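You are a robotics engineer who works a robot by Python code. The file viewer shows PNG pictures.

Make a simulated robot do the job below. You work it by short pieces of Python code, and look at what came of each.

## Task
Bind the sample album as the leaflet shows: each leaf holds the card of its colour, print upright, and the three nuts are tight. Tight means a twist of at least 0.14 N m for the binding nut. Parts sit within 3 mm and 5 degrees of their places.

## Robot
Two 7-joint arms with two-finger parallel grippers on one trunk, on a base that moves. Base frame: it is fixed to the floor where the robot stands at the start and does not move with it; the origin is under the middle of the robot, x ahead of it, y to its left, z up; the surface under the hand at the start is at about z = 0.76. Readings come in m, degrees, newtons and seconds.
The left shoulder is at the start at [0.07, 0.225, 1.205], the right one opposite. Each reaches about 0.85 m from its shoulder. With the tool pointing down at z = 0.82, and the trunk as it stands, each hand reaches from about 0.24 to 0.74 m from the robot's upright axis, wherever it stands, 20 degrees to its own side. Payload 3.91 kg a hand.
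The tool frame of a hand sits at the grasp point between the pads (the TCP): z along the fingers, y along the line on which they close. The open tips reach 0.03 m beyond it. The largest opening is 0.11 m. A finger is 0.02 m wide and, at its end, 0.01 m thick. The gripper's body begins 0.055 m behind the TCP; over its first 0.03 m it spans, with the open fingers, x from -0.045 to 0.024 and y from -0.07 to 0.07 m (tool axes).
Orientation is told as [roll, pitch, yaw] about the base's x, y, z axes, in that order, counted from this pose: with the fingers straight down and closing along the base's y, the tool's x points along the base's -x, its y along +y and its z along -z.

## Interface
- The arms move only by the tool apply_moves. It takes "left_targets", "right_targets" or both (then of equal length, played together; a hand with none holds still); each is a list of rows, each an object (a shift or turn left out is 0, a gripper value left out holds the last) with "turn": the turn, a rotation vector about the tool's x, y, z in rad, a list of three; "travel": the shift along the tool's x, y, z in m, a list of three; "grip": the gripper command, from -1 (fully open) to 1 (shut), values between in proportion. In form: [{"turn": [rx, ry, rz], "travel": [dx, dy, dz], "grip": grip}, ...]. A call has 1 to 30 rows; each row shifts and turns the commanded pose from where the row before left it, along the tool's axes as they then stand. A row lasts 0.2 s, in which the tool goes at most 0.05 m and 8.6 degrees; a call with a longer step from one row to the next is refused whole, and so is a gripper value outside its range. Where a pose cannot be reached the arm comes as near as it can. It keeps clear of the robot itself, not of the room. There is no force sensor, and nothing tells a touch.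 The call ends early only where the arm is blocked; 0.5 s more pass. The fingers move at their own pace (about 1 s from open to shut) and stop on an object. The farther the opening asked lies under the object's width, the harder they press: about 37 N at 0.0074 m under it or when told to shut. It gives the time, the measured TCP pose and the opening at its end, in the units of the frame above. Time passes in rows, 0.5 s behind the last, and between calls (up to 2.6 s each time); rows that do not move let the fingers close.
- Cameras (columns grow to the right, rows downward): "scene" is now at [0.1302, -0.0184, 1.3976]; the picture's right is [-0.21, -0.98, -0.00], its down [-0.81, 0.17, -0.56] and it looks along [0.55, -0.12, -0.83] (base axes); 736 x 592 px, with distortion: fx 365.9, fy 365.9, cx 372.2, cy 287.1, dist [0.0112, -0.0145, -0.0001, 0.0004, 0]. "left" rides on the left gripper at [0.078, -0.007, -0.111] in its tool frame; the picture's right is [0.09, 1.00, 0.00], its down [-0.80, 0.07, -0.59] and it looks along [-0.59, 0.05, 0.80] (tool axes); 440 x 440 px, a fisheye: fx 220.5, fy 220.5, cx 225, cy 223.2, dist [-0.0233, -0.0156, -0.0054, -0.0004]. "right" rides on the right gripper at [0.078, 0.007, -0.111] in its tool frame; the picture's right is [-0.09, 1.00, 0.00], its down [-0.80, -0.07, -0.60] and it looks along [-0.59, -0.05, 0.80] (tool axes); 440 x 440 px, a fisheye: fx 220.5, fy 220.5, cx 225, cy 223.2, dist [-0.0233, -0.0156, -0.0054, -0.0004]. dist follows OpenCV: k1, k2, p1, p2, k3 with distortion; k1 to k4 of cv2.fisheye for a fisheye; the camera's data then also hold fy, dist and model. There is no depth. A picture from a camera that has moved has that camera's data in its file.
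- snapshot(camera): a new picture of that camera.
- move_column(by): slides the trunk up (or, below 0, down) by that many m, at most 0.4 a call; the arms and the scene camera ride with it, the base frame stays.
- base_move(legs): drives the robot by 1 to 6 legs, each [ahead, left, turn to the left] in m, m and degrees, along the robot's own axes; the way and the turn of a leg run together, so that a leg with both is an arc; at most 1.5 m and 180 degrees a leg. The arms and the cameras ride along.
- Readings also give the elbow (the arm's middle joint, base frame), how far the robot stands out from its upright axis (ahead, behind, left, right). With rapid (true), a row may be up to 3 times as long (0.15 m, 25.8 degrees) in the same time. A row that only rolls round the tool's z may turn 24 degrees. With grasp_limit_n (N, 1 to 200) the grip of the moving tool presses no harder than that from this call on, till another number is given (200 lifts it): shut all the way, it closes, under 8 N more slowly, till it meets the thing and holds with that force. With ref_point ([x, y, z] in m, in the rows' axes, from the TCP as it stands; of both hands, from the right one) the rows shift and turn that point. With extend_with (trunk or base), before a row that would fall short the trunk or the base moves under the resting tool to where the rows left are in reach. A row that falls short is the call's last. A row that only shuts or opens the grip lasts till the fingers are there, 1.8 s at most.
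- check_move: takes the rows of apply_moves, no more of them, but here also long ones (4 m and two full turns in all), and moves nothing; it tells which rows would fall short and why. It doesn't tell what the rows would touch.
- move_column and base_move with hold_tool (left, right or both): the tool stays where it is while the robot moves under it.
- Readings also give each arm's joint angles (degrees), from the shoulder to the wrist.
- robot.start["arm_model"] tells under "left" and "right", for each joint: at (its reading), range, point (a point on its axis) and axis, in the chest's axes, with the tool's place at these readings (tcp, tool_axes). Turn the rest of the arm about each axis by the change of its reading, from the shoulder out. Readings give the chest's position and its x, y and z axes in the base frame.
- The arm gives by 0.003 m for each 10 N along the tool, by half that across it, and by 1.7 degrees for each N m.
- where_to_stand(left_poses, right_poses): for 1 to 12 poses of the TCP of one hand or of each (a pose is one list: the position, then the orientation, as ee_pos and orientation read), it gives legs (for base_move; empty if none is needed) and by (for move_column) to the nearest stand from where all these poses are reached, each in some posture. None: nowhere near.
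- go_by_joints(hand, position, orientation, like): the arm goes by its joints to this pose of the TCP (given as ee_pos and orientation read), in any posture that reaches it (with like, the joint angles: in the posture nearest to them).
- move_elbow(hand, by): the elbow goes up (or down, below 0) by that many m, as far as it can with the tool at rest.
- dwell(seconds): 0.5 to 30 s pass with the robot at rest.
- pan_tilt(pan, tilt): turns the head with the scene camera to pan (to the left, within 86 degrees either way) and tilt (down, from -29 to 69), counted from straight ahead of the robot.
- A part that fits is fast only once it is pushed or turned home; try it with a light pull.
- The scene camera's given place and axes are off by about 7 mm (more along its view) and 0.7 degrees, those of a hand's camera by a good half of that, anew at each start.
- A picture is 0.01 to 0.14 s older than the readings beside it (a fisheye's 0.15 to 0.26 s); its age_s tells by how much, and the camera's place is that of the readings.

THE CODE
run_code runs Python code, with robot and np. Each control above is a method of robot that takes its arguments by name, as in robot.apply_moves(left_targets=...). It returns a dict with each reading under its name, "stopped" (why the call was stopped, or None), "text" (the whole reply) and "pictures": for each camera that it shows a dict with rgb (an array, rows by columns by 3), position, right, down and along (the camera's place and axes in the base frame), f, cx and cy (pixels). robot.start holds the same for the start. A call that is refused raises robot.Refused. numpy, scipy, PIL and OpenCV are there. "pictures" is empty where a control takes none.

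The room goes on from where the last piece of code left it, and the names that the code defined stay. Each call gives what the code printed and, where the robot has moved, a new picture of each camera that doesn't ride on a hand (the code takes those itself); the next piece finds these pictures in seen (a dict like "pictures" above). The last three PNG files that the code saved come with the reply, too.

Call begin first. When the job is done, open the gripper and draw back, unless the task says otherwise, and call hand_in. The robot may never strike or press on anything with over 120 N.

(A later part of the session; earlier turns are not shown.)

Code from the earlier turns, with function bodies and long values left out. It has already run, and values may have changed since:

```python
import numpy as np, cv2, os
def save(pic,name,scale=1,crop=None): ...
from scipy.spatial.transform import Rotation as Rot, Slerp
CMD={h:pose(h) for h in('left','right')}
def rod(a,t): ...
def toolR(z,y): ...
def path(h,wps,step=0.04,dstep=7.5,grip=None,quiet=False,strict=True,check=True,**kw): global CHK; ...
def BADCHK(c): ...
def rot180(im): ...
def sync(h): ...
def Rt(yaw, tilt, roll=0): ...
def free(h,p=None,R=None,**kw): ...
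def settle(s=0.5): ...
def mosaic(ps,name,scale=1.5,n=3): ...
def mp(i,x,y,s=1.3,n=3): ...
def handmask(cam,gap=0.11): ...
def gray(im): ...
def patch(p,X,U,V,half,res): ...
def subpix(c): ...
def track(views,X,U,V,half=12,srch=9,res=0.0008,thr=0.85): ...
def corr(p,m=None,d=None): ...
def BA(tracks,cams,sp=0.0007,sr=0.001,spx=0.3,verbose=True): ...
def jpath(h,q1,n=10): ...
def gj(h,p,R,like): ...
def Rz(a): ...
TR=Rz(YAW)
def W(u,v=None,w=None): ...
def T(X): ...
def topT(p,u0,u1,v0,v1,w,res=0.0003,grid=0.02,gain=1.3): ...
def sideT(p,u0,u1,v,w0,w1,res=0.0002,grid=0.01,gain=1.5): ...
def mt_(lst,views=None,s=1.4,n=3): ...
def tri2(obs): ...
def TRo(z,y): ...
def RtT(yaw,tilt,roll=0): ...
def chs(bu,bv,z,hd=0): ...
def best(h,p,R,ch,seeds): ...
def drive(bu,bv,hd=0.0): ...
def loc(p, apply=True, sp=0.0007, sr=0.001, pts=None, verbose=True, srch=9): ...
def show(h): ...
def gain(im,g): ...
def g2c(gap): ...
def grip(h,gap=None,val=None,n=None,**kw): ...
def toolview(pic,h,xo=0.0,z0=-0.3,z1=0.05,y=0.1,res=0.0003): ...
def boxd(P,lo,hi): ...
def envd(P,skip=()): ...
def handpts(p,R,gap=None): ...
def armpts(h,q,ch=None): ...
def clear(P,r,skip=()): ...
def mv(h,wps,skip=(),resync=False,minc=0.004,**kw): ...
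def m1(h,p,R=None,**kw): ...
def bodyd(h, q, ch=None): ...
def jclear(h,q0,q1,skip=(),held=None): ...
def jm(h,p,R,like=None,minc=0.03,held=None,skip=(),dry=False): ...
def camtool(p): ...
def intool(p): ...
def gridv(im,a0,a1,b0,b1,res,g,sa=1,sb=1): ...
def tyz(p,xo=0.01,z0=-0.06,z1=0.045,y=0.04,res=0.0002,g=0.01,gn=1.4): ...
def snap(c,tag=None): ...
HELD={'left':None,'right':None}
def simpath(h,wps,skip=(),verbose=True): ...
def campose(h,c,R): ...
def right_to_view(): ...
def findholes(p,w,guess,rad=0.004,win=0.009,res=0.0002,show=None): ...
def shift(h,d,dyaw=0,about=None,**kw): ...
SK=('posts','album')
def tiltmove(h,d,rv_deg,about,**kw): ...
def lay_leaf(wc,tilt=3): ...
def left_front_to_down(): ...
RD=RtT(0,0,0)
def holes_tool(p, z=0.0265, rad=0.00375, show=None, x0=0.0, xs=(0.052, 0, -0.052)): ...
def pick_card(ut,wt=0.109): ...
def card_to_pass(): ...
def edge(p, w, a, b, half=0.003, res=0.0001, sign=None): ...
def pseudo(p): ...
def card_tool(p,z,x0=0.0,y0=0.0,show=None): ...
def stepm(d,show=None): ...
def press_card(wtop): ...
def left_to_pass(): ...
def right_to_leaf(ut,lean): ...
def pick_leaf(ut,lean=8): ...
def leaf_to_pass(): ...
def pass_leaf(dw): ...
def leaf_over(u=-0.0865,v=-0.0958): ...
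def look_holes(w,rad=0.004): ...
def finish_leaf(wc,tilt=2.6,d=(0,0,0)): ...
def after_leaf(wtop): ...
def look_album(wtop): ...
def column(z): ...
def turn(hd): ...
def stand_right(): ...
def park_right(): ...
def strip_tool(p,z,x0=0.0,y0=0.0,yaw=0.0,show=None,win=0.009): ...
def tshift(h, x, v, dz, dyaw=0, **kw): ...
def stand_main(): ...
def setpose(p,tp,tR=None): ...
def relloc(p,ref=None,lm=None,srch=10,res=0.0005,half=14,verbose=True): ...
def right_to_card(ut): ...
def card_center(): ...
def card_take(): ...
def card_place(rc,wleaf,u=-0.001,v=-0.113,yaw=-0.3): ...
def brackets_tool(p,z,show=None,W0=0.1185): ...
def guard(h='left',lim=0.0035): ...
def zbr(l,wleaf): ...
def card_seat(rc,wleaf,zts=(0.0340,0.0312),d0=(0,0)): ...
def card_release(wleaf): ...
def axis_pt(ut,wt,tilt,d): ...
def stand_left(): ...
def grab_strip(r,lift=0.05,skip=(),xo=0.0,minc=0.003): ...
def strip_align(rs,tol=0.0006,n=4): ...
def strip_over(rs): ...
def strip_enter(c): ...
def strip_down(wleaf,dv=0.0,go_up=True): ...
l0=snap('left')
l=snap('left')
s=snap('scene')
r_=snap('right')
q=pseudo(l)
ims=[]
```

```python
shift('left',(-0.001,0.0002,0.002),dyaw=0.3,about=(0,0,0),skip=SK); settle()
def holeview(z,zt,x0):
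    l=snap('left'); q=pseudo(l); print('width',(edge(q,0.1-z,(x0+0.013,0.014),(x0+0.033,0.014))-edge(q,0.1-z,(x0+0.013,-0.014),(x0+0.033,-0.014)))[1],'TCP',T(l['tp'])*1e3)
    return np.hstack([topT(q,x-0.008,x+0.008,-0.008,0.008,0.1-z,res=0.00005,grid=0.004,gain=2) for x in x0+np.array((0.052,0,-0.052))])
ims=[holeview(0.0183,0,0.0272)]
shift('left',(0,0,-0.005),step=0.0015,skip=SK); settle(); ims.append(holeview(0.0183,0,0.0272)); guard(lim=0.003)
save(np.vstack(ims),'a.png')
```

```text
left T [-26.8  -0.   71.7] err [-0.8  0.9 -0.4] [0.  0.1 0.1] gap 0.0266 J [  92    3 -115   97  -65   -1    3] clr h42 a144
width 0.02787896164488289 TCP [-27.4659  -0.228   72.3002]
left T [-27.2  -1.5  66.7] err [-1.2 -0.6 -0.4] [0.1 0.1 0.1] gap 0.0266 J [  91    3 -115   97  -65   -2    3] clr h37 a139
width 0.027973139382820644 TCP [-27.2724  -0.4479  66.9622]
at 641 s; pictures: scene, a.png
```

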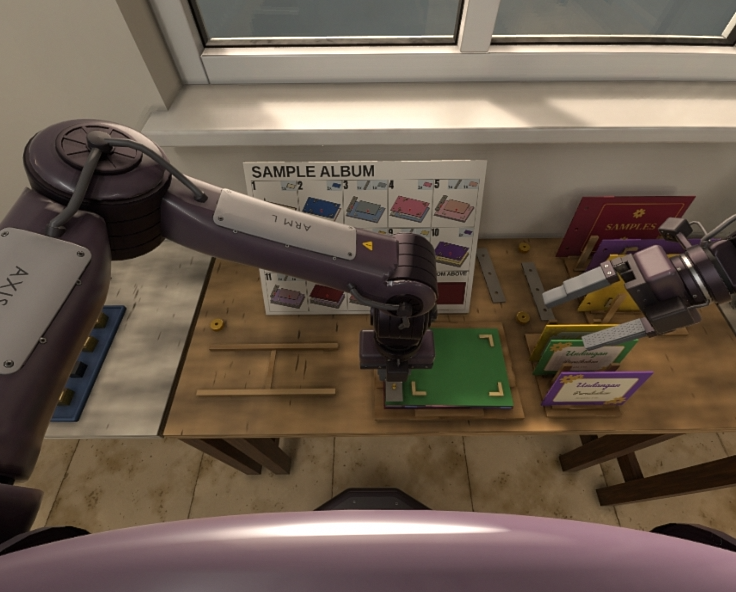

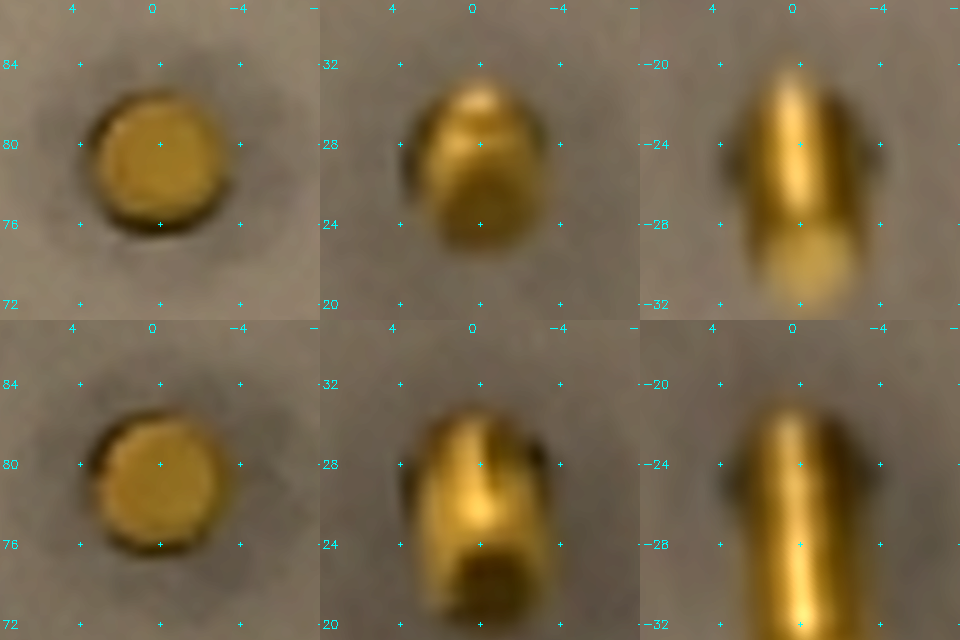

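```python
for w in(0.064,0.061,0.0585):
    shift('left',(0,0,w-T(CMD['left'][0])[2]),step=0.0015,skip=SK); guard(lim=0.003)
a=holeview(0.0183,0,0.0272)
grip('left',0.036,n=3); HELD['left']=None
b=holeview(0.0272,0,0.0272); save(np.vstack([a,b]),'a.png')
shift('left',(0,0,0.06),step=0.012,skip=SK)
m1('left',(-0.03,-0.07,0.10),RtT(70,45,0),skip=SK); settle()
l=snap('left'); save(l,'b.png',2.5)
```

```text
left T [-27.5   1.3  63.8] err [-1.5  2.2 -0.2] [0.  0.1 0.2] gap 0.0266 J [  91    3 -115   96  -65   -2    3] clr h34 a136
left T [-27.3  -0.9  60.3] err [-1.3 -0.  -0.7] [0.  0.1 0.2] gap 0.0266 J [  90    2 -116   96  -64   -2    3] clr h31 a133
left T [-28.2   0.2  58.3] err [-2.2  1.1 -0.2] [0.  0.1 0.2] gap 0.0266 J [  90    2 -116   96  -64   -2    3] clr h28 a130
width 0.0280895208861967 TCP [-28.119   -0.0261  58.5913]
left gap 0.0357 None
width 0.028216314468311507 TCP [-28.1159   0.0692  58.9245]
left T [-26.4  -0.3 118.8] err [-0.3  0.6  0.3] [0.1 0.1 0.2] gap 0.0357 J [  98    4 -111  102  -68    3    6] clr h48 a192
CHECK: left hand would fall short: row 6, 7, 8, 9, 10, 11 (row 6: the arm would meet the robot's body; short by 0.006 m and 7.0 degrees; no clear posture reaches the last pose from here; it does with the base 0.0 m ahead and -0.1 to the left and the trunk moved by 0.15; it does with the tool turned by [-24.0, -9.0, -15.0] degrees about the base axes; with extend_with the robot looks for a place from which the rows are in reach)
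Traceback (most recent call last):
  File "code98", line 8, in <module>
    m1('left',(-0.03,-0.07,0.10),RtT(70,45,0),skip=SK); settle()
    ~~^^^^^^^^^^^^^^^^^^^^^^^^^^^^^^^^^^^^^^^^^^^^^^^^
  File "code29", line 38, in m1
    def m1(h,p,R=None,**kw): mv(h,[(W(*p) if p is not None else None,R)],**kw)
                             ~~^^^^^^^^^^^^^^^^^^^^^^^^^^^^^^^^^^^^^^^^^^^^^^^
  File "code29", line 35, in mv
    path(h,wps,quiet=True,**kw); p,R=pose(h); cp,cR=CMD[h]
    ~~~~^^^^^^^^^^^^^^^^^^^^^^^
  File "code5", line 9, in path
    print('CHECK:',c['text']); raise Stop('check')
                               ^^^^^^^^^^^^^^^^^^^
Stop: check
at 646 s; pictures: scene, a.png
```

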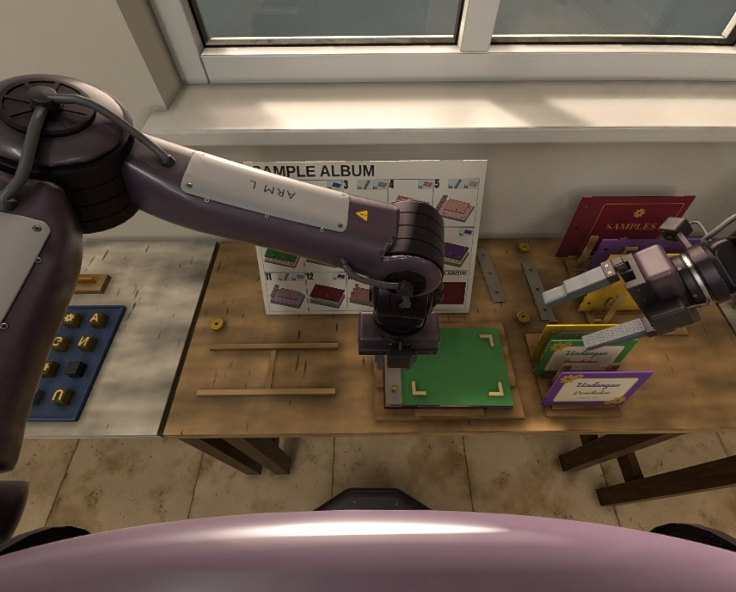

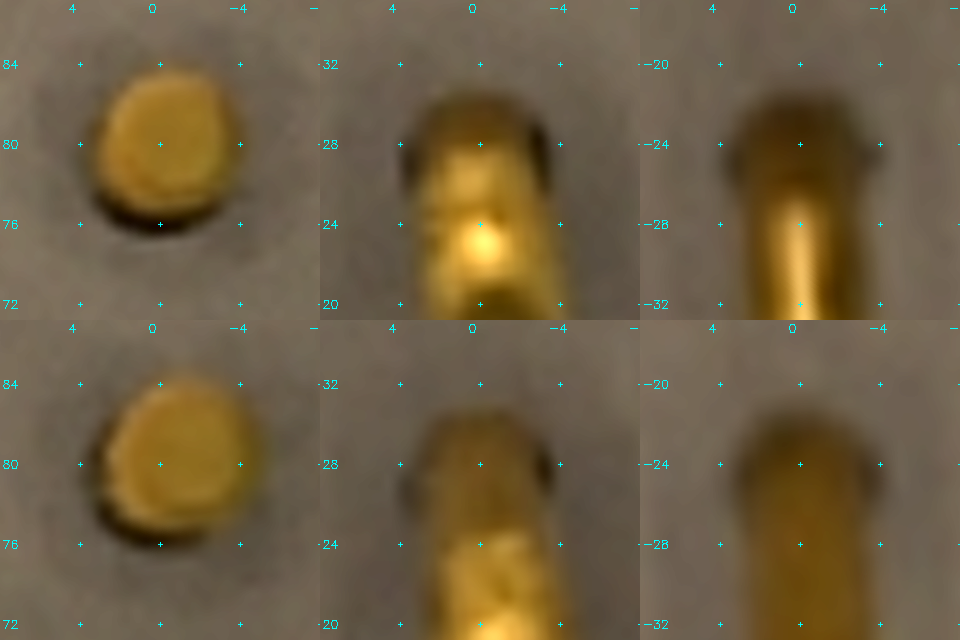

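```python
m1('left',(-0.02,0.16,0.17),RD); grip('left',0.11,n=1)
column(1.32); drive(-0.41,-0.275); show('left'); show('right')
m1('left',(-0.02,-0.06,0.22),RD)
right_to_card(0.0046)
s=snap('scene'); save(s,'a.png',5,(210,330,370,440))
```

```text
left T [-20.  162.7 169.1] err [ 0.   2.7 -0.9] [0.1 0.2 0. ] gap 0.0357 J [ 107   36 -113  122  -72    4   -7] clr h33 a255
left gap 0.1094 None
chest z 1.3206
base [-0.4068 -0.2696] 0.3200000000000003 None chest [-0.405  -0.2703  0.5606]
left T [ -30.6 -144.8  272.1] elbow [-0.1   0.12  0.63] J [107.2, 36.3, -113.9, 122.2, -71.3, 4.3, -6.5]
right T [ -34.2 -555.8  344. ] elbow [-0.33 -0.79  0.56] J [101.4, 92.6, -102.9, 115.4, -68.0, 39.8, -50.4]
left T [-19.8 -58.  219.4] err [ 0.2  2.  -0.6] [ 0.  -0.1  0.2] gap 0.1094 J [ 104   50 -122  119  -67   -3  -24] clr h129 a274
right gap 0.0146 None
right T [  14.9 -381.4  211. ] err [-1.7  3.6  1. ] [-0.1  0.3  0.1] gap 0.0146 J [  96   29 -114  100  -72   10   70] clr h70 a205
right T [   9.9 -380.7  154.4] err [-0.7  4.3 -0.6] [-0.3  0.3  0.1] gap 0.0146 J [  90   27 -117   96  -66    6   69] clr h15 a157
at 664 s; pictures: scene, b.png, a.png
```

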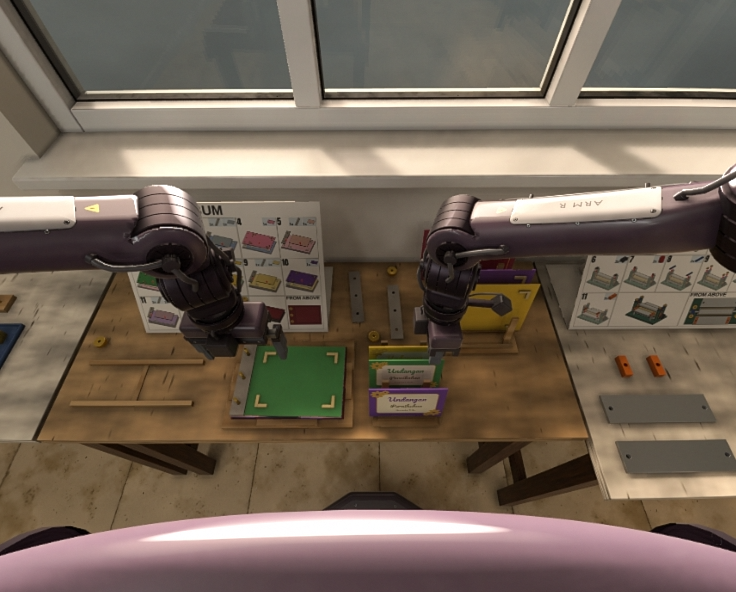

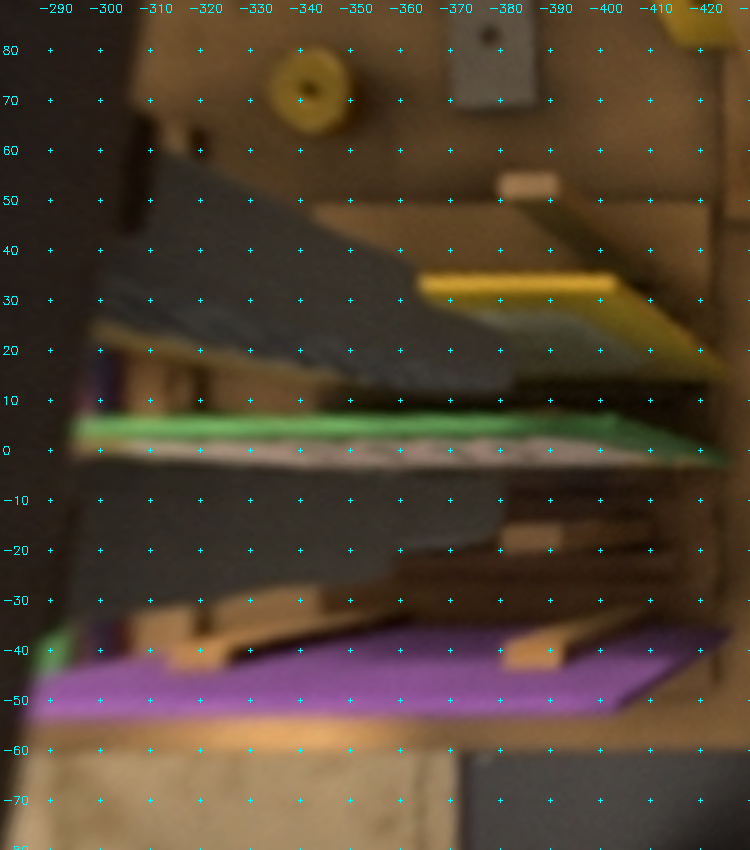

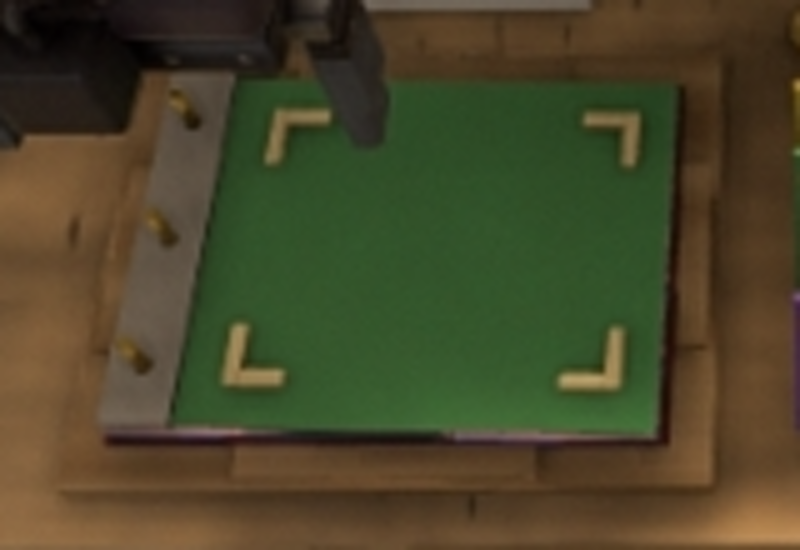

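```python
def rebias(h,k=0.85):
    settle(); l=snap(h); p,R=CMD[h]; d=l['tp']-p; rv=Rot.from_matrix(l['tR']@R.T).as_rotvec()
    CMD[h]=(p+k*d,Rot.from_rotvec(k*rv).as_matrix()@R); print('rebias',h,np.round(d@TR*1e3,1))
rebias('right'); rebias('left')
pick_card(0.005); card_to_pass(); r=card_center()
```

```text
rebias right [-0.8  4.2  0.7]
rebias left [0.3 1.8 0.1]
right T [  11.4 -384.2  153.8] err [0.6 0.8 0.4] [-0.2 -0.1  0.1] gap 0.0146 J [  90   27 -118   97  -66    5   69] clr h67 a156
right T [   5.3 -384.7  123.5] err [-0.8  0.3 -0.3] [-0.3 -0.1  0.1] gap 0.0146 J [  87   26 -119   94  -63    3   67] clr h63 a133
right gap 0.0018 None
right T [   8.3 -384.3  137.4] err [-0.2  0.7 -1.2] [-0.2  0.1  0.3] gap 0.0018 J [  88   27 -118   95  -65    4   68] clr h69 a143
right T [  21.3 -384.9  248.7] err [-0.4  0.1  1.4] [-0.2 -0.   0.2] gap 0.0018 J [ 104   30 -116  104  -71   13   73] clr h75 a225
right T [ -30.5 -330.6  201.1] err [-0.5 -0.6  1.1] [ 0.2 -0.2 -0.2] gap 0.0018 J [ 46  57 -99  96   9  50 135] clr h22 a90
left T [  23.9 -266.6  261.6] err [-1.1 -2.6 -0.4] [ 0.   0.1 -0.3] gap 0.1094 J [ 102   12 -109   97  -72    9   -5] clr h123 a250
left T [  20.5 -268.5  242. ] err [-1.5 -2.7 -1. ] [ 0.   0.1 -0.4] gap 0.1094 J [ 100   11 -110   97  -70    7   -5] clr h104 a244
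card in tool: x 3.16 v 3.02 ztop 40.78 yaw -0.09 -0.13 widths 104.02 103.99
left T [  24.8 -265.5  235.1] err [-0.4 -2.7 -0.6] [ 0.   0.1 -0.4] gap 0.1094 J [ 100   11 -112   96  -69    7   -6] clr h97 a238
card in tool: x -0.72 v -1.27 ztop 34.27 yaw 0.04 -0.09 widths 104.00 104.01
left T [  23.6 -265.8  226.9] err [-1.1 -2.1 -0.8] [ 0.   0.2 -0.4] gap 0.1094 J [  99   10 -113   96  -68    6   -6] clr h89 a235
card in tool: x -0.12 v -0.14 ztop 25.70 yaw -0.02 -0.12 widths 104.08 103.92
at 683 s; pictures: scene, b.png
```

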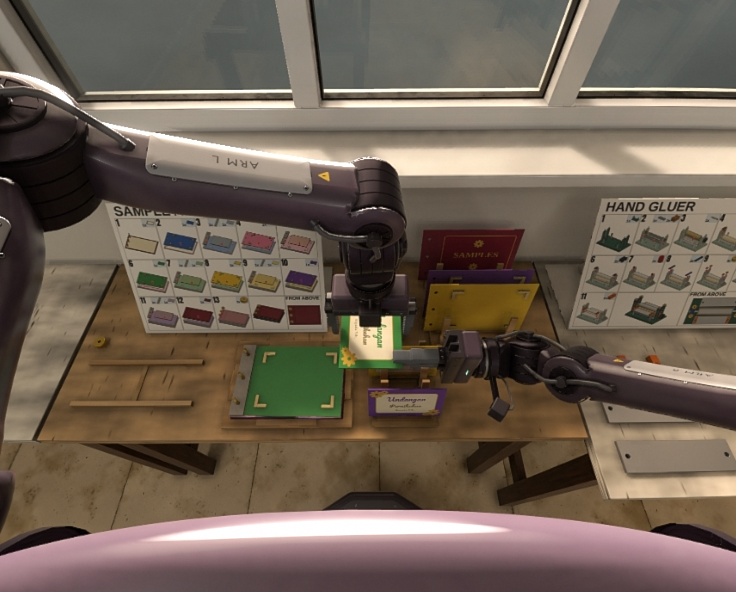

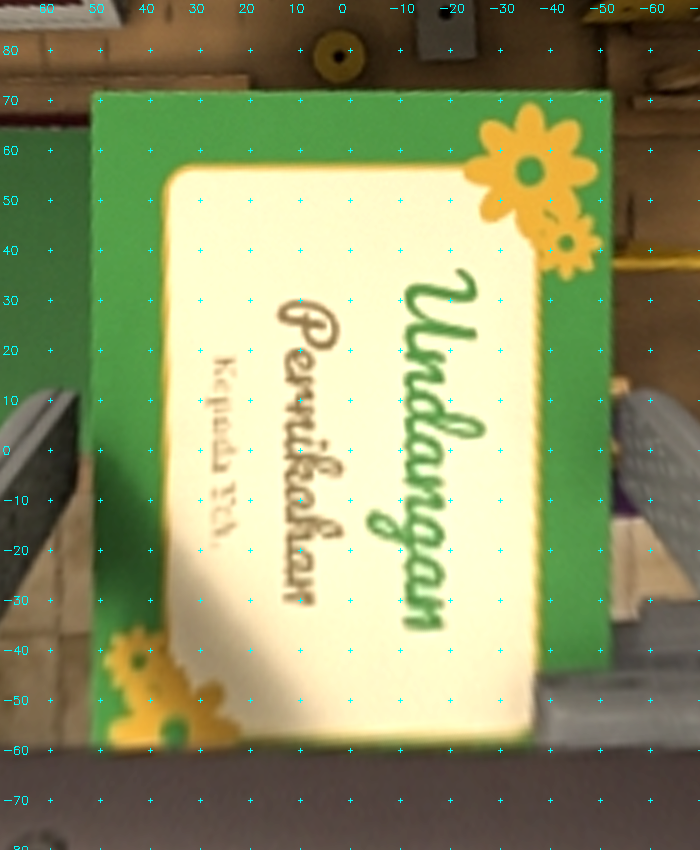

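```python
import inspect
rc=card_take()
print(rc)
```

```text
left gap 0.103 None
right gap 0.0198 None
right T [ -30.  -399.8  201.3] err [-0.   0.2  1.3] [ 0.2 -0.1 -0.2] gap 0.0198 J [ 46  64 -98  95   8  59 135] clr h29 a104
card in tool: x -0.41 v 0.16 ztop 25.08 yaw 0.12 -0.11 widths 104.14 103.87
(np.float64(-0.00041040066432358746), np.float64(0.00016332126453326895), np.float64(0.02507919237936768), np.float64(0.0028167611245798335))
at 689 s; pictures: scene
```

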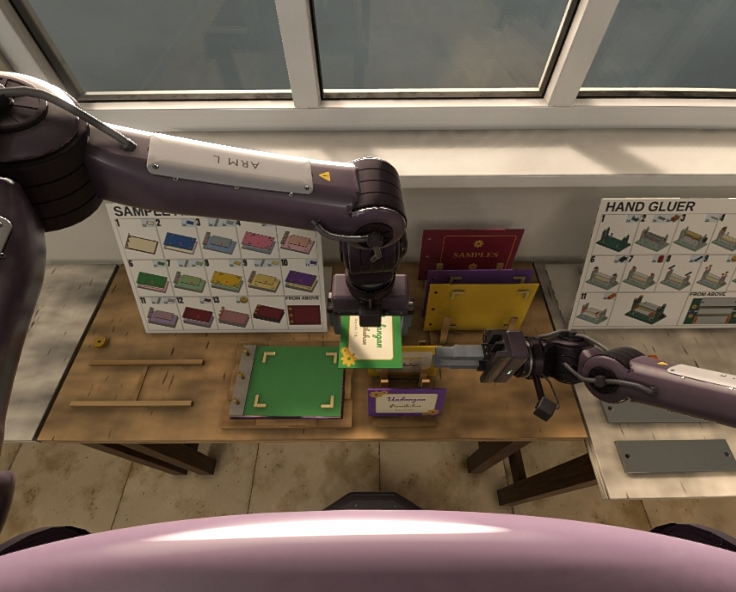

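```python
wleaf=0.027
R=RtT(90-0.4-rc[3],0,0)
mv('left',[(W(0,-0.115,0.17),RtT(70,0,0)),(W(-0.0015,-0.113-rc[0],0.10),R)],step=0.025,dstep=6,minc=0.01)
rebias('left')
m1('left',(-0.0015,-0.113-rc[0],wleaf+0.039),R,step=0.012,skip=SK)
settle(); l=snap('left'); print(brackets_tool(l,zbr(l,wleaf),show='b.png')); save(l,'a.png',2)
```

```text
left T [  -0.8 -114.2   99.7] err [ 0.7 -1.6 -0.3] [-0.1  0.1 -0.1] gap 0.103 J [  79   36 -114   99  -61  -14   61] clr h38 a174
rebias left [ 0.9 -1.8  0.2]
left T [  -2.6 -112.8   65.4] err [-1.1 -0.2 -0.6] [-0.1  0.1 -0.2] gap 0.103 J [  75   34 -115   95  -57  -15   58] clr h36 a150
pocket: x 0.77 v -1.77 (bars -1.76, lens 24.3 24.3) z given 36.04 by scale 34.88 yaw 0.01
(np.float64(0.0007666464562779279), np.float64(-0.0017679123125002457), np.float64(0.0348758580417544), np.float64(0.007123366490315323), np.float64(-0.0017583391951709135))
at 694 s; pictures: scene, b.png, a.png
```

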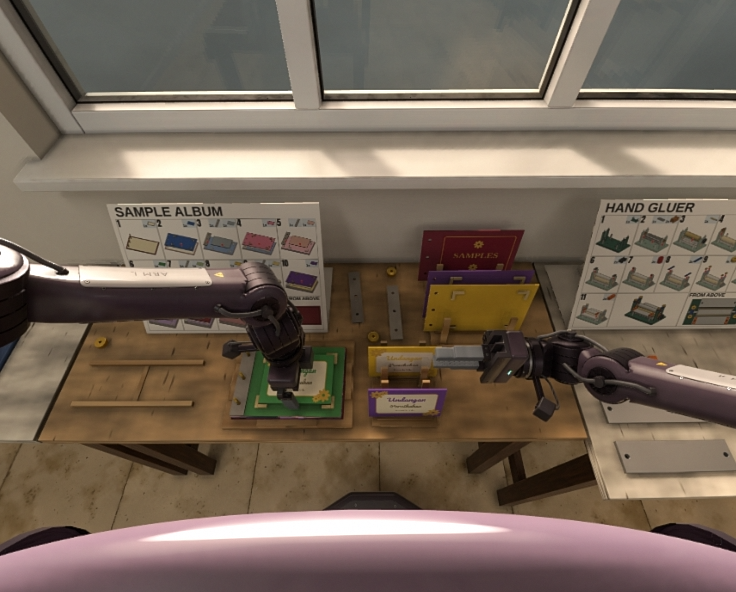

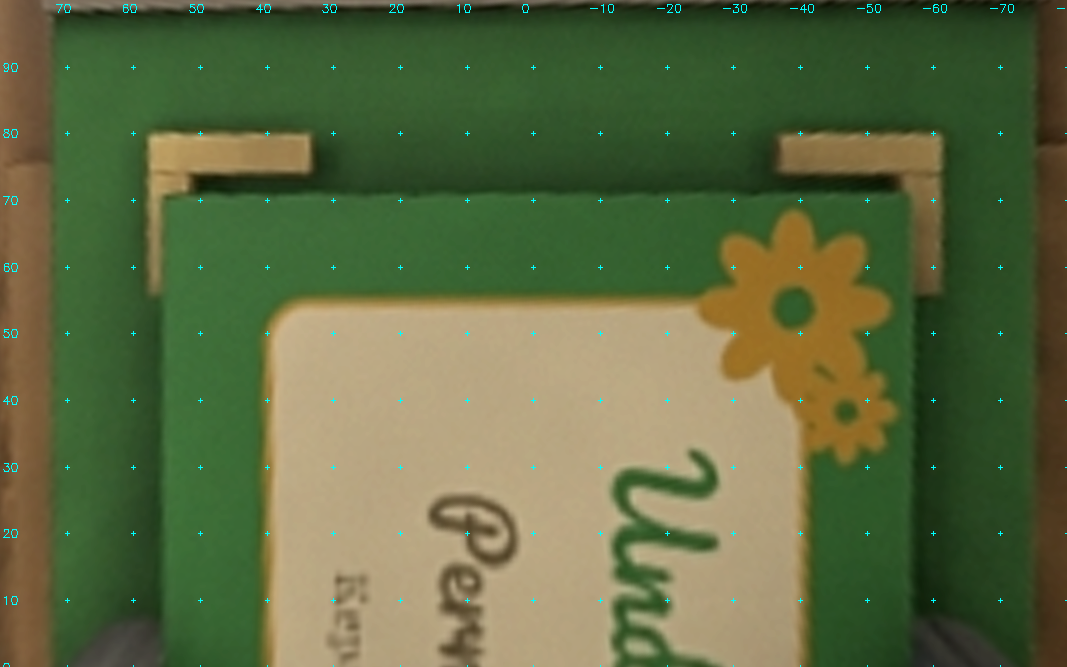

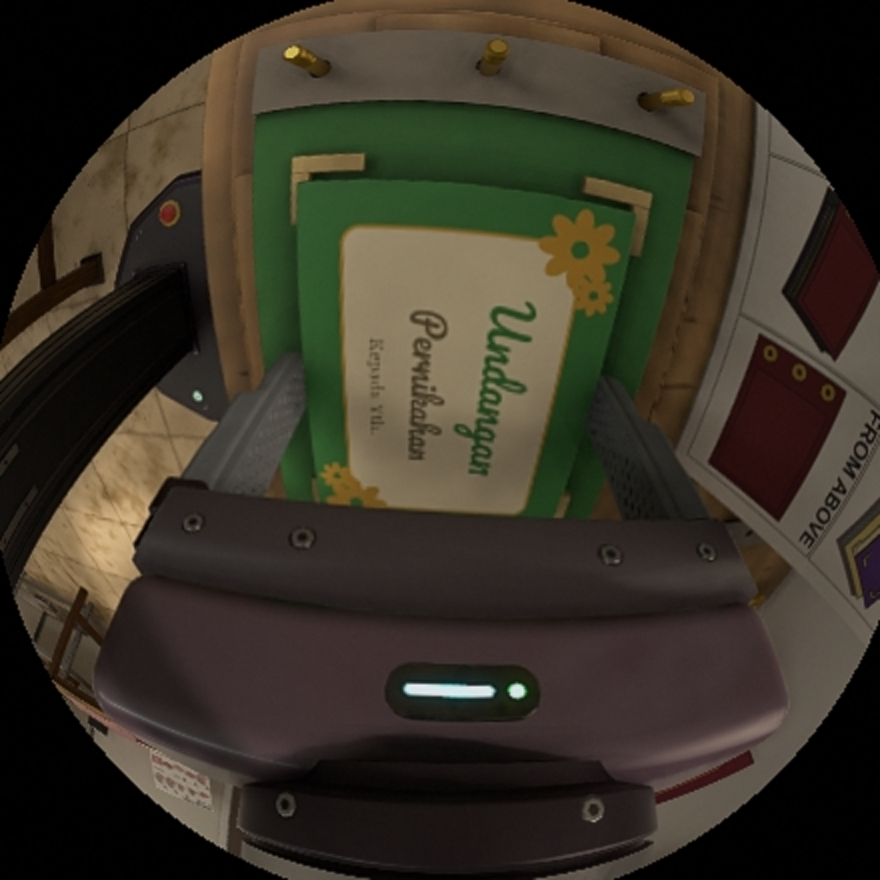

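```python
r=card_seat(rc,wleaf,d0=(0.0012,-0.0019)); print(r); show('left') if False else None
```

```text
left T [  -2.6 -113.2   64. ] err [-2.1 -1.2 -0. ] [-0.1  0.1 -0.2] gap 0.103 J [  75   34 -115   94  -56  -15   58] clr h34 a150
pocket: x -0.37 v -0.48 (bars -0.46, lens 24.0 24.3) z given 34.10 by scale 34.04 yaw 0.01
left T [  -1.2 -110.8   60. ] err [-1.   1.3 -1.2] [-0.1  0.1 -0.2] gap 0.103 J [  74   34 -116   94  -56  -15   57] clr h31 a147
pocket: x -0.19 v 0.54 (bars 0.53, lens 24.2 24.4) z given 30.90 by scale 29.75 yaw -0.00
left T [  -0.4 -112.4   58.5] err [-0.1 -0.4  1. ] [-0.3 -0.1  0. ] gap 0.103 J [  74   34 -116   93  -56  -15   57] clr h28 a146
pocket: x 0.09 v 0.73 (bars 0.66, lens 24.1 24.0) z given 28.16 by scale 28.37 yaw -0.05
(np.float64(9.474778243896698e-05), np.float64(0.0007288253501391865), np.float64(0.02836501403636392), np.float64(-0.0513132305247994), np.float64(0.0006598653188072557))
at 698 s; pictures: scene, b.png
```

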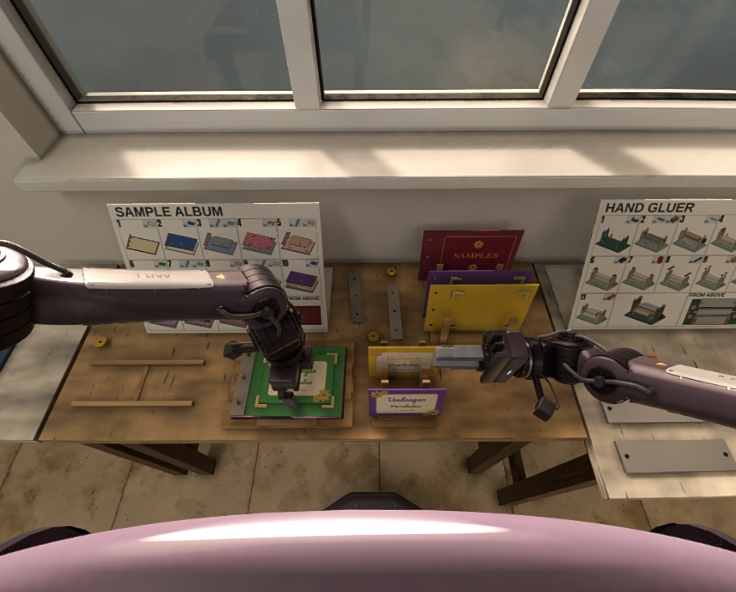

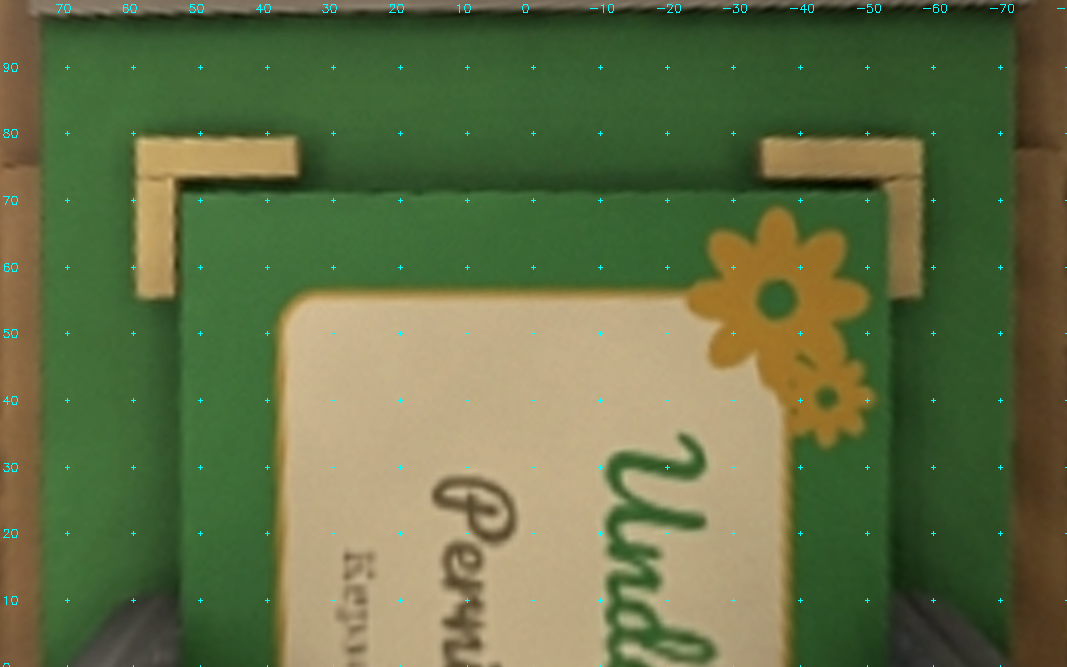

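```python
tshift('left',0.0002,0.0003,0.0011,step=0.0015,skip=SK); settle(); guard()
l=snap('left'); print(brackets_tool(l,zbr(l,wleaf),show='b.png'))
```

```text
left T [  -0.3 -112.5   58.4] err [ 0.3 -0.7  2. ] [-0.4 -0.1  0. ] gap 0.103 J [  74   34 -116   93  -56  -15   57] clr h26 a146
pocket: x 0.12 v 0.73 (bars 0.67, lens 24.0 23.9) z given 27.59 by scale 28.35 yaw -0.05
(np.float64(0.00012459031918131414), np.float64(0.0007338594323750454), np.float64(0.02834611378888376), np.float64(-0.04956385231109045), np.float64(0.0006672503965893892))
at 699 s; pictures: scene, b.png
```

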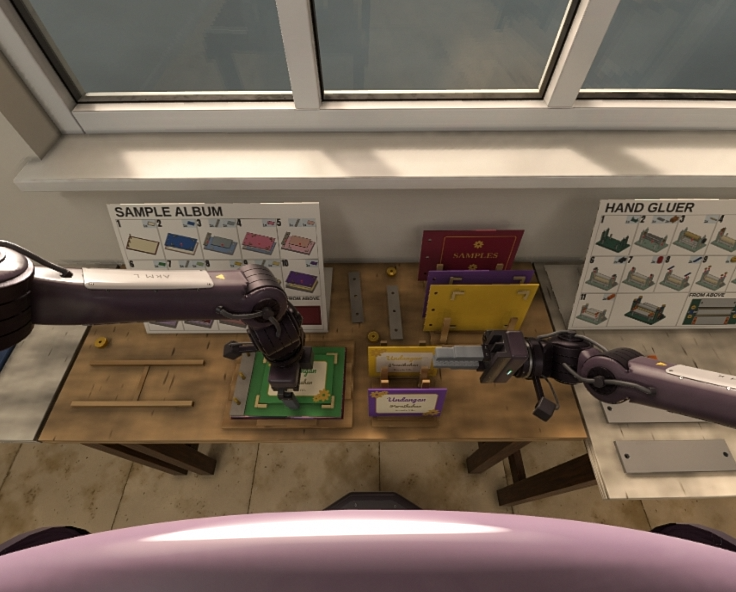

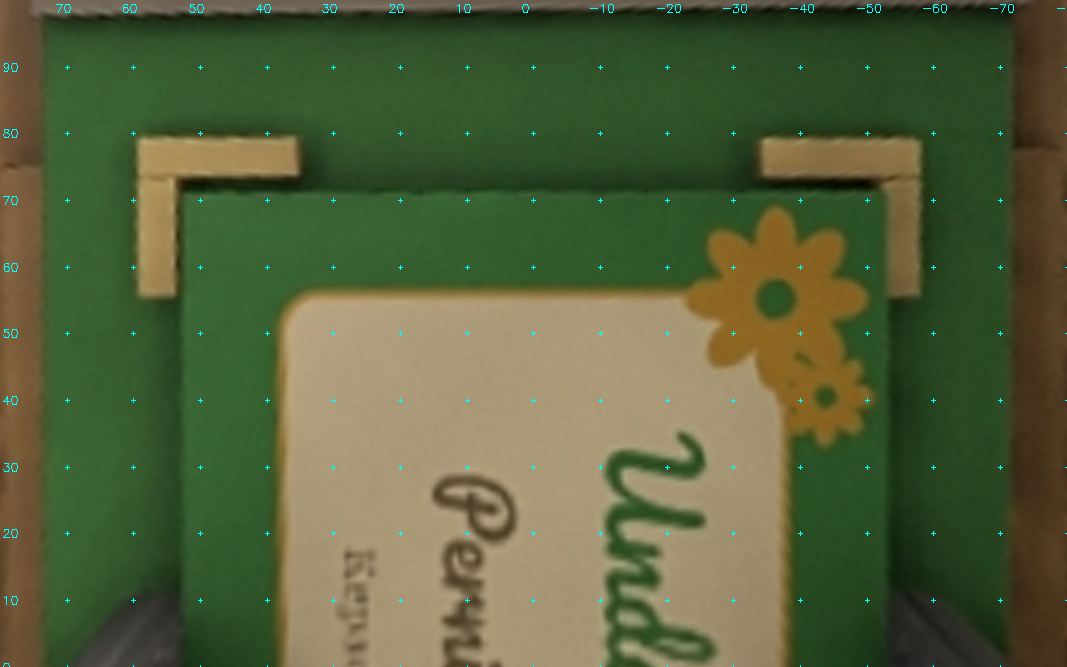

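```python
tshift('left',0,0,-0.003,step=0.002,skip=SK); tshift('left',0.0005,0.0003,0,step=0.002,skip=SK); settle(); guard()
l=snap('left'); print(brackets_tool(l,zbr(l,wleaf),show='b.png')); print(card_tool(l,0.0255))
```

```text
left T [  -1.1 -111.1   60.1] err [-0.5  0.8  0.7] [-0.4 -0.1  0. ] gap 0.103 J [  75   34 -117   94  -55  -15   58] clr h29 a146
left T [  -1.1 -110.9   59.9] err [-0.2  0.5  0.5] [-0.3  0.2 -0.1] gap 0.103 J [  75   34 -117   94  -55  -14   58] clr h29 a146
pocket: x -0.09 v -0.18 (bars -0.34, lens 24.3 24.4) z given 29.62 by scale 27.91 yaw -0.12
(np.float64(-9.257514640677311e-05), np.float64(-0.00017867031847363168), np.float64(0.027914630962617204), np.float64(-0.1207576020148797), np.float64(-0.00034095688537552106))
card in tool: x 0.06 v 0.79 ztop 24.96 yaw -2.31 -0.11 widths 104.42 103.58
(np.float64(6.410689831513883e-05), np.float64(0.000785313288522736), np.float64(0.024961206081943653), np.float64(-1.207203777885746))
at 701 s; pictures: scene, b.png
```

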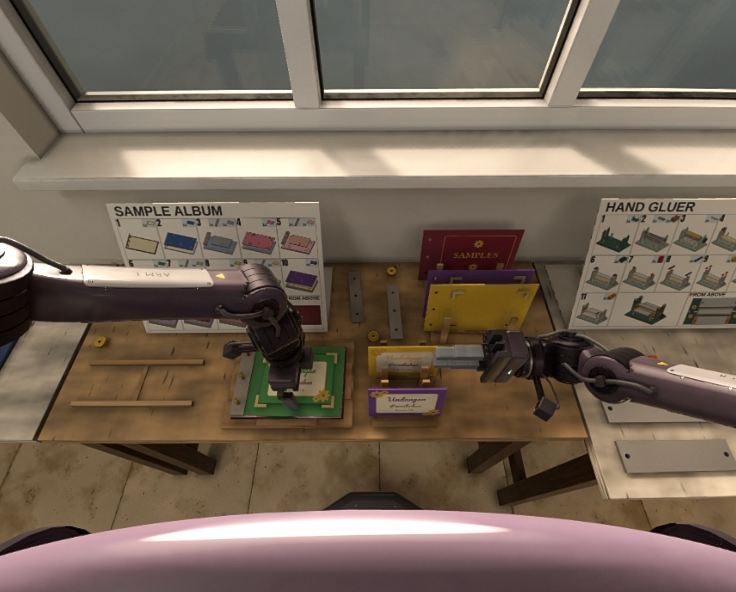

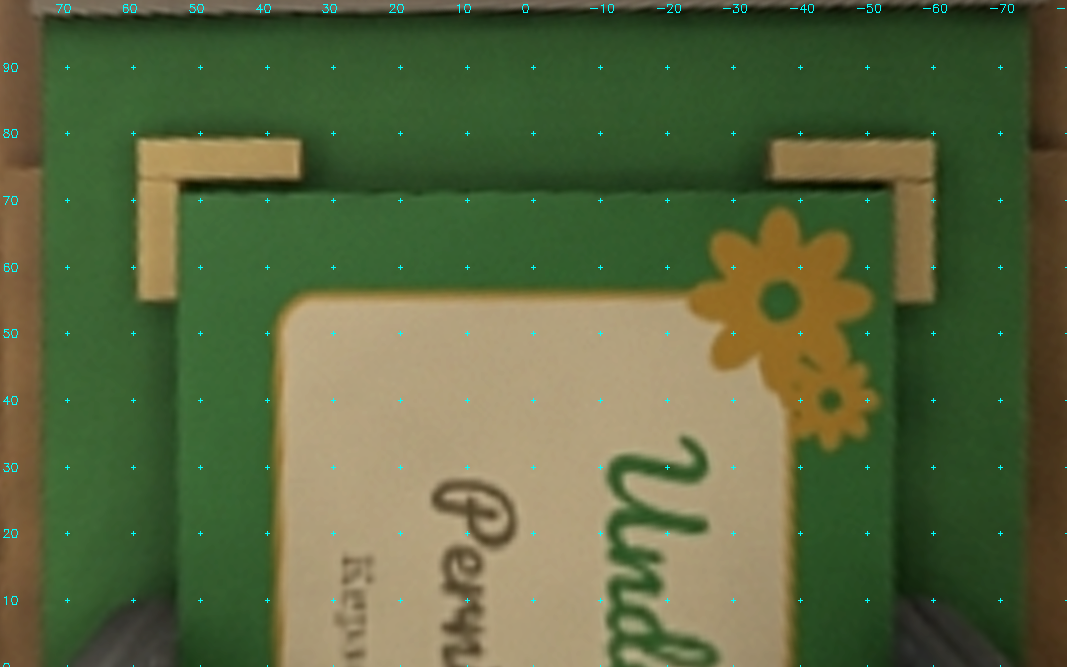

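```python
tshift('left',0,0,0.002,step=0.001,skip=SK); settle(); guard()
l=snap('left'); print(brackets_tool(l,0.0275,show='b.png')); save(l,'a.png',2)
```

```text
left T [  -1.9 -112.5   57. ] err [-1.  -1.1 -0.4] [-0.5  0.2 -0.2] gap 0.103 J [  75   34 -117   94  -55  -14   57] clr h27 a146
pocket: x -0.14 v -0.15 (bars -0.26, lens 24.0 24.3) z given 27.50 by scale 26.64 yaw -0.08
(np.float64(-0.00014099549330819083), np.float64(-0.0001514925628137807), np.float64(0.026638490500670516), np.float64(-0.07927034740707492), np.float64(-0.0002580242620456776))
at 702 s; pictures: scene, b.png, a.png
```

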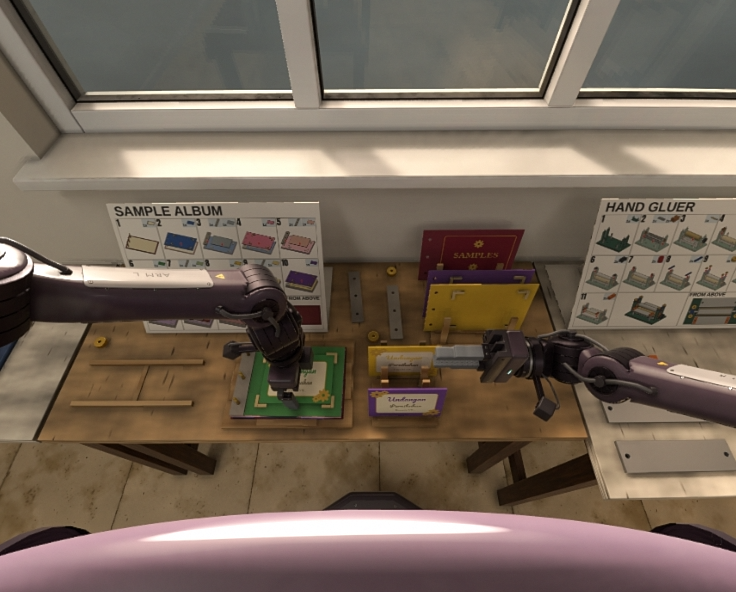

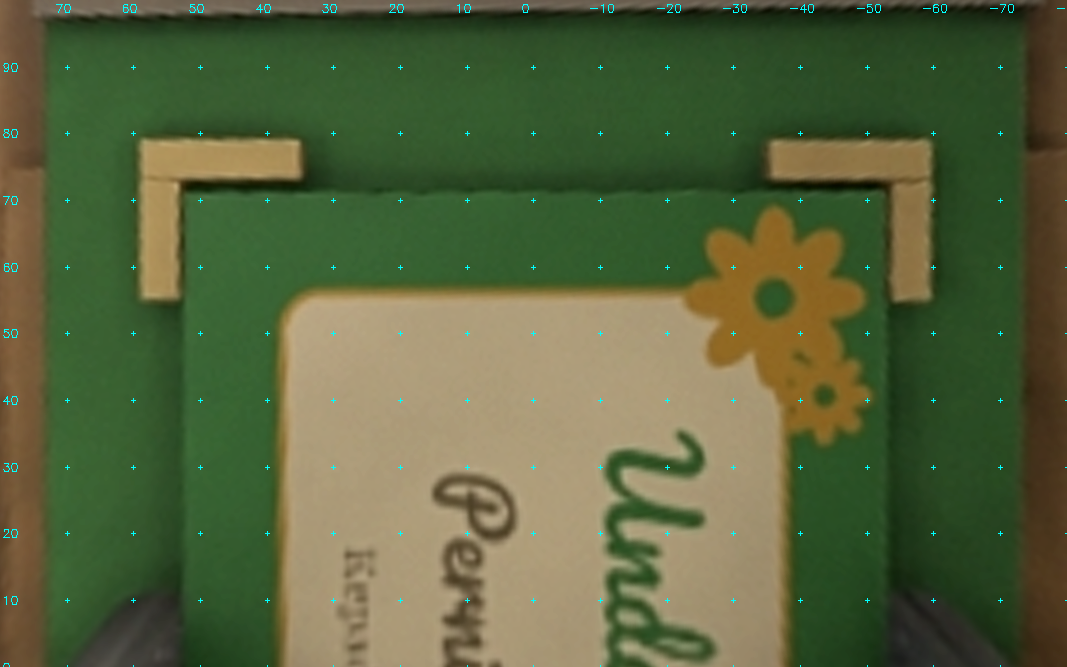

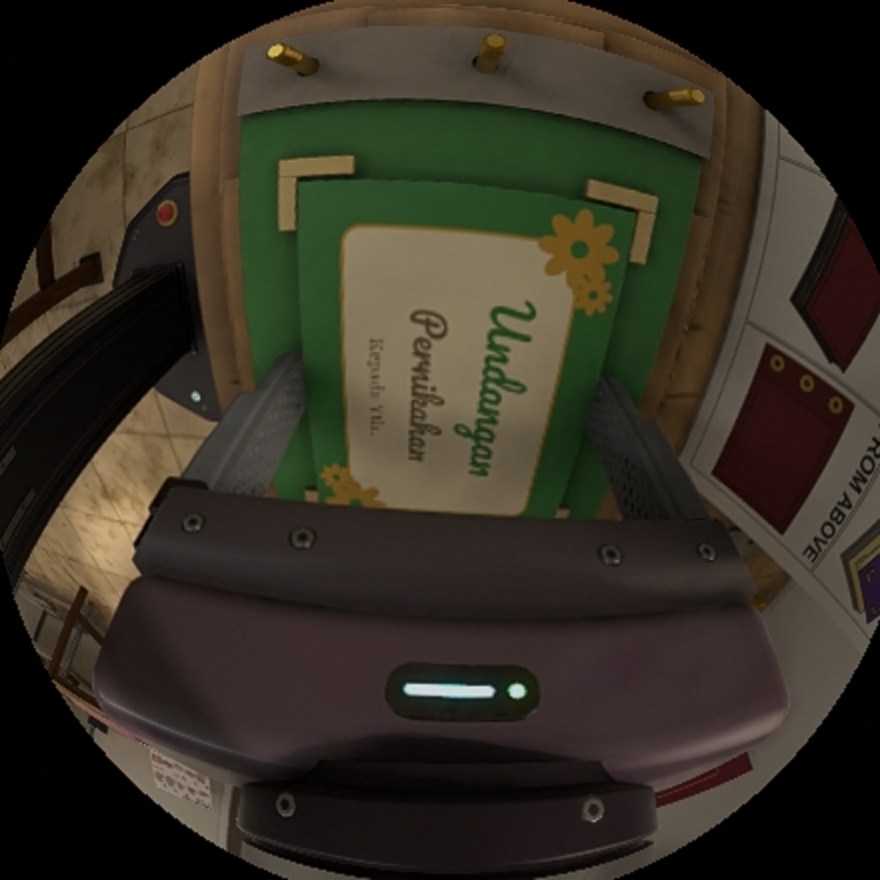

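```python
card_release(wleaf)
```

```text
left T [  -1.9 -112.5   57. ] err [-1.  -1.1 -0.9] [-0.5  0.2 -0.2] gap 0.103 J [  75   34 -117   94  -55  -14   57] clr h28 a146
left gap 0.1101 None
left T [  -1.7 -111.6  107.7] err [-0.7 -0.2 -0.2] [-0.2  0.   0. ] gap 0.1101 J [  80   37 -114  101  -62  -14   61] clr h45 a183
left T [  -1.9 -111.8   97.5] err [-0.9  0.2  0.5] [ 0.1 -0.1 -0.5] gap 0.1101 J [  85   33 -123  100  -55  -10  -26] clr h67 a173
left gap 0.0 None
left T [  -1.6 -110.9   73.7] err [-0.6  1.1 -1.3] [-0.  -0.  -0.3] gap 0.0 J [  82   32 -124   97  -52  -11  -27] clr h45 a156
left T [  -1.4 -112.2   62.2] err [-0.4 -0.2  5.2] [-0.  -0.2 -0.2] gap 0.0 J [  80   31 -124   95  -51  -12  -28] clr h27 a148
left T [  -1.1 -111.6   90. ] err [-0.1  0.4 -0. ] [-0.1 -0.1 -0.2] gap 0.0 J [  83   33 -123   99  -54  -11  -27] clr h43 a169
left gap 0.1097 None
left T [-10.  -99.6 113.9] err [-0.   0.4 -1.1] [-0.4 -0.2 -0.2] gap 0.1097 J [  85   41 -125  113  -50  -32  -20] clr h40 a187
loc left 3 d mm [-0.5  0.   0.4] deg [-0.01  0.01  0.06] px 0.45
at 715 s; pictures: scene, b.png, a.png
```

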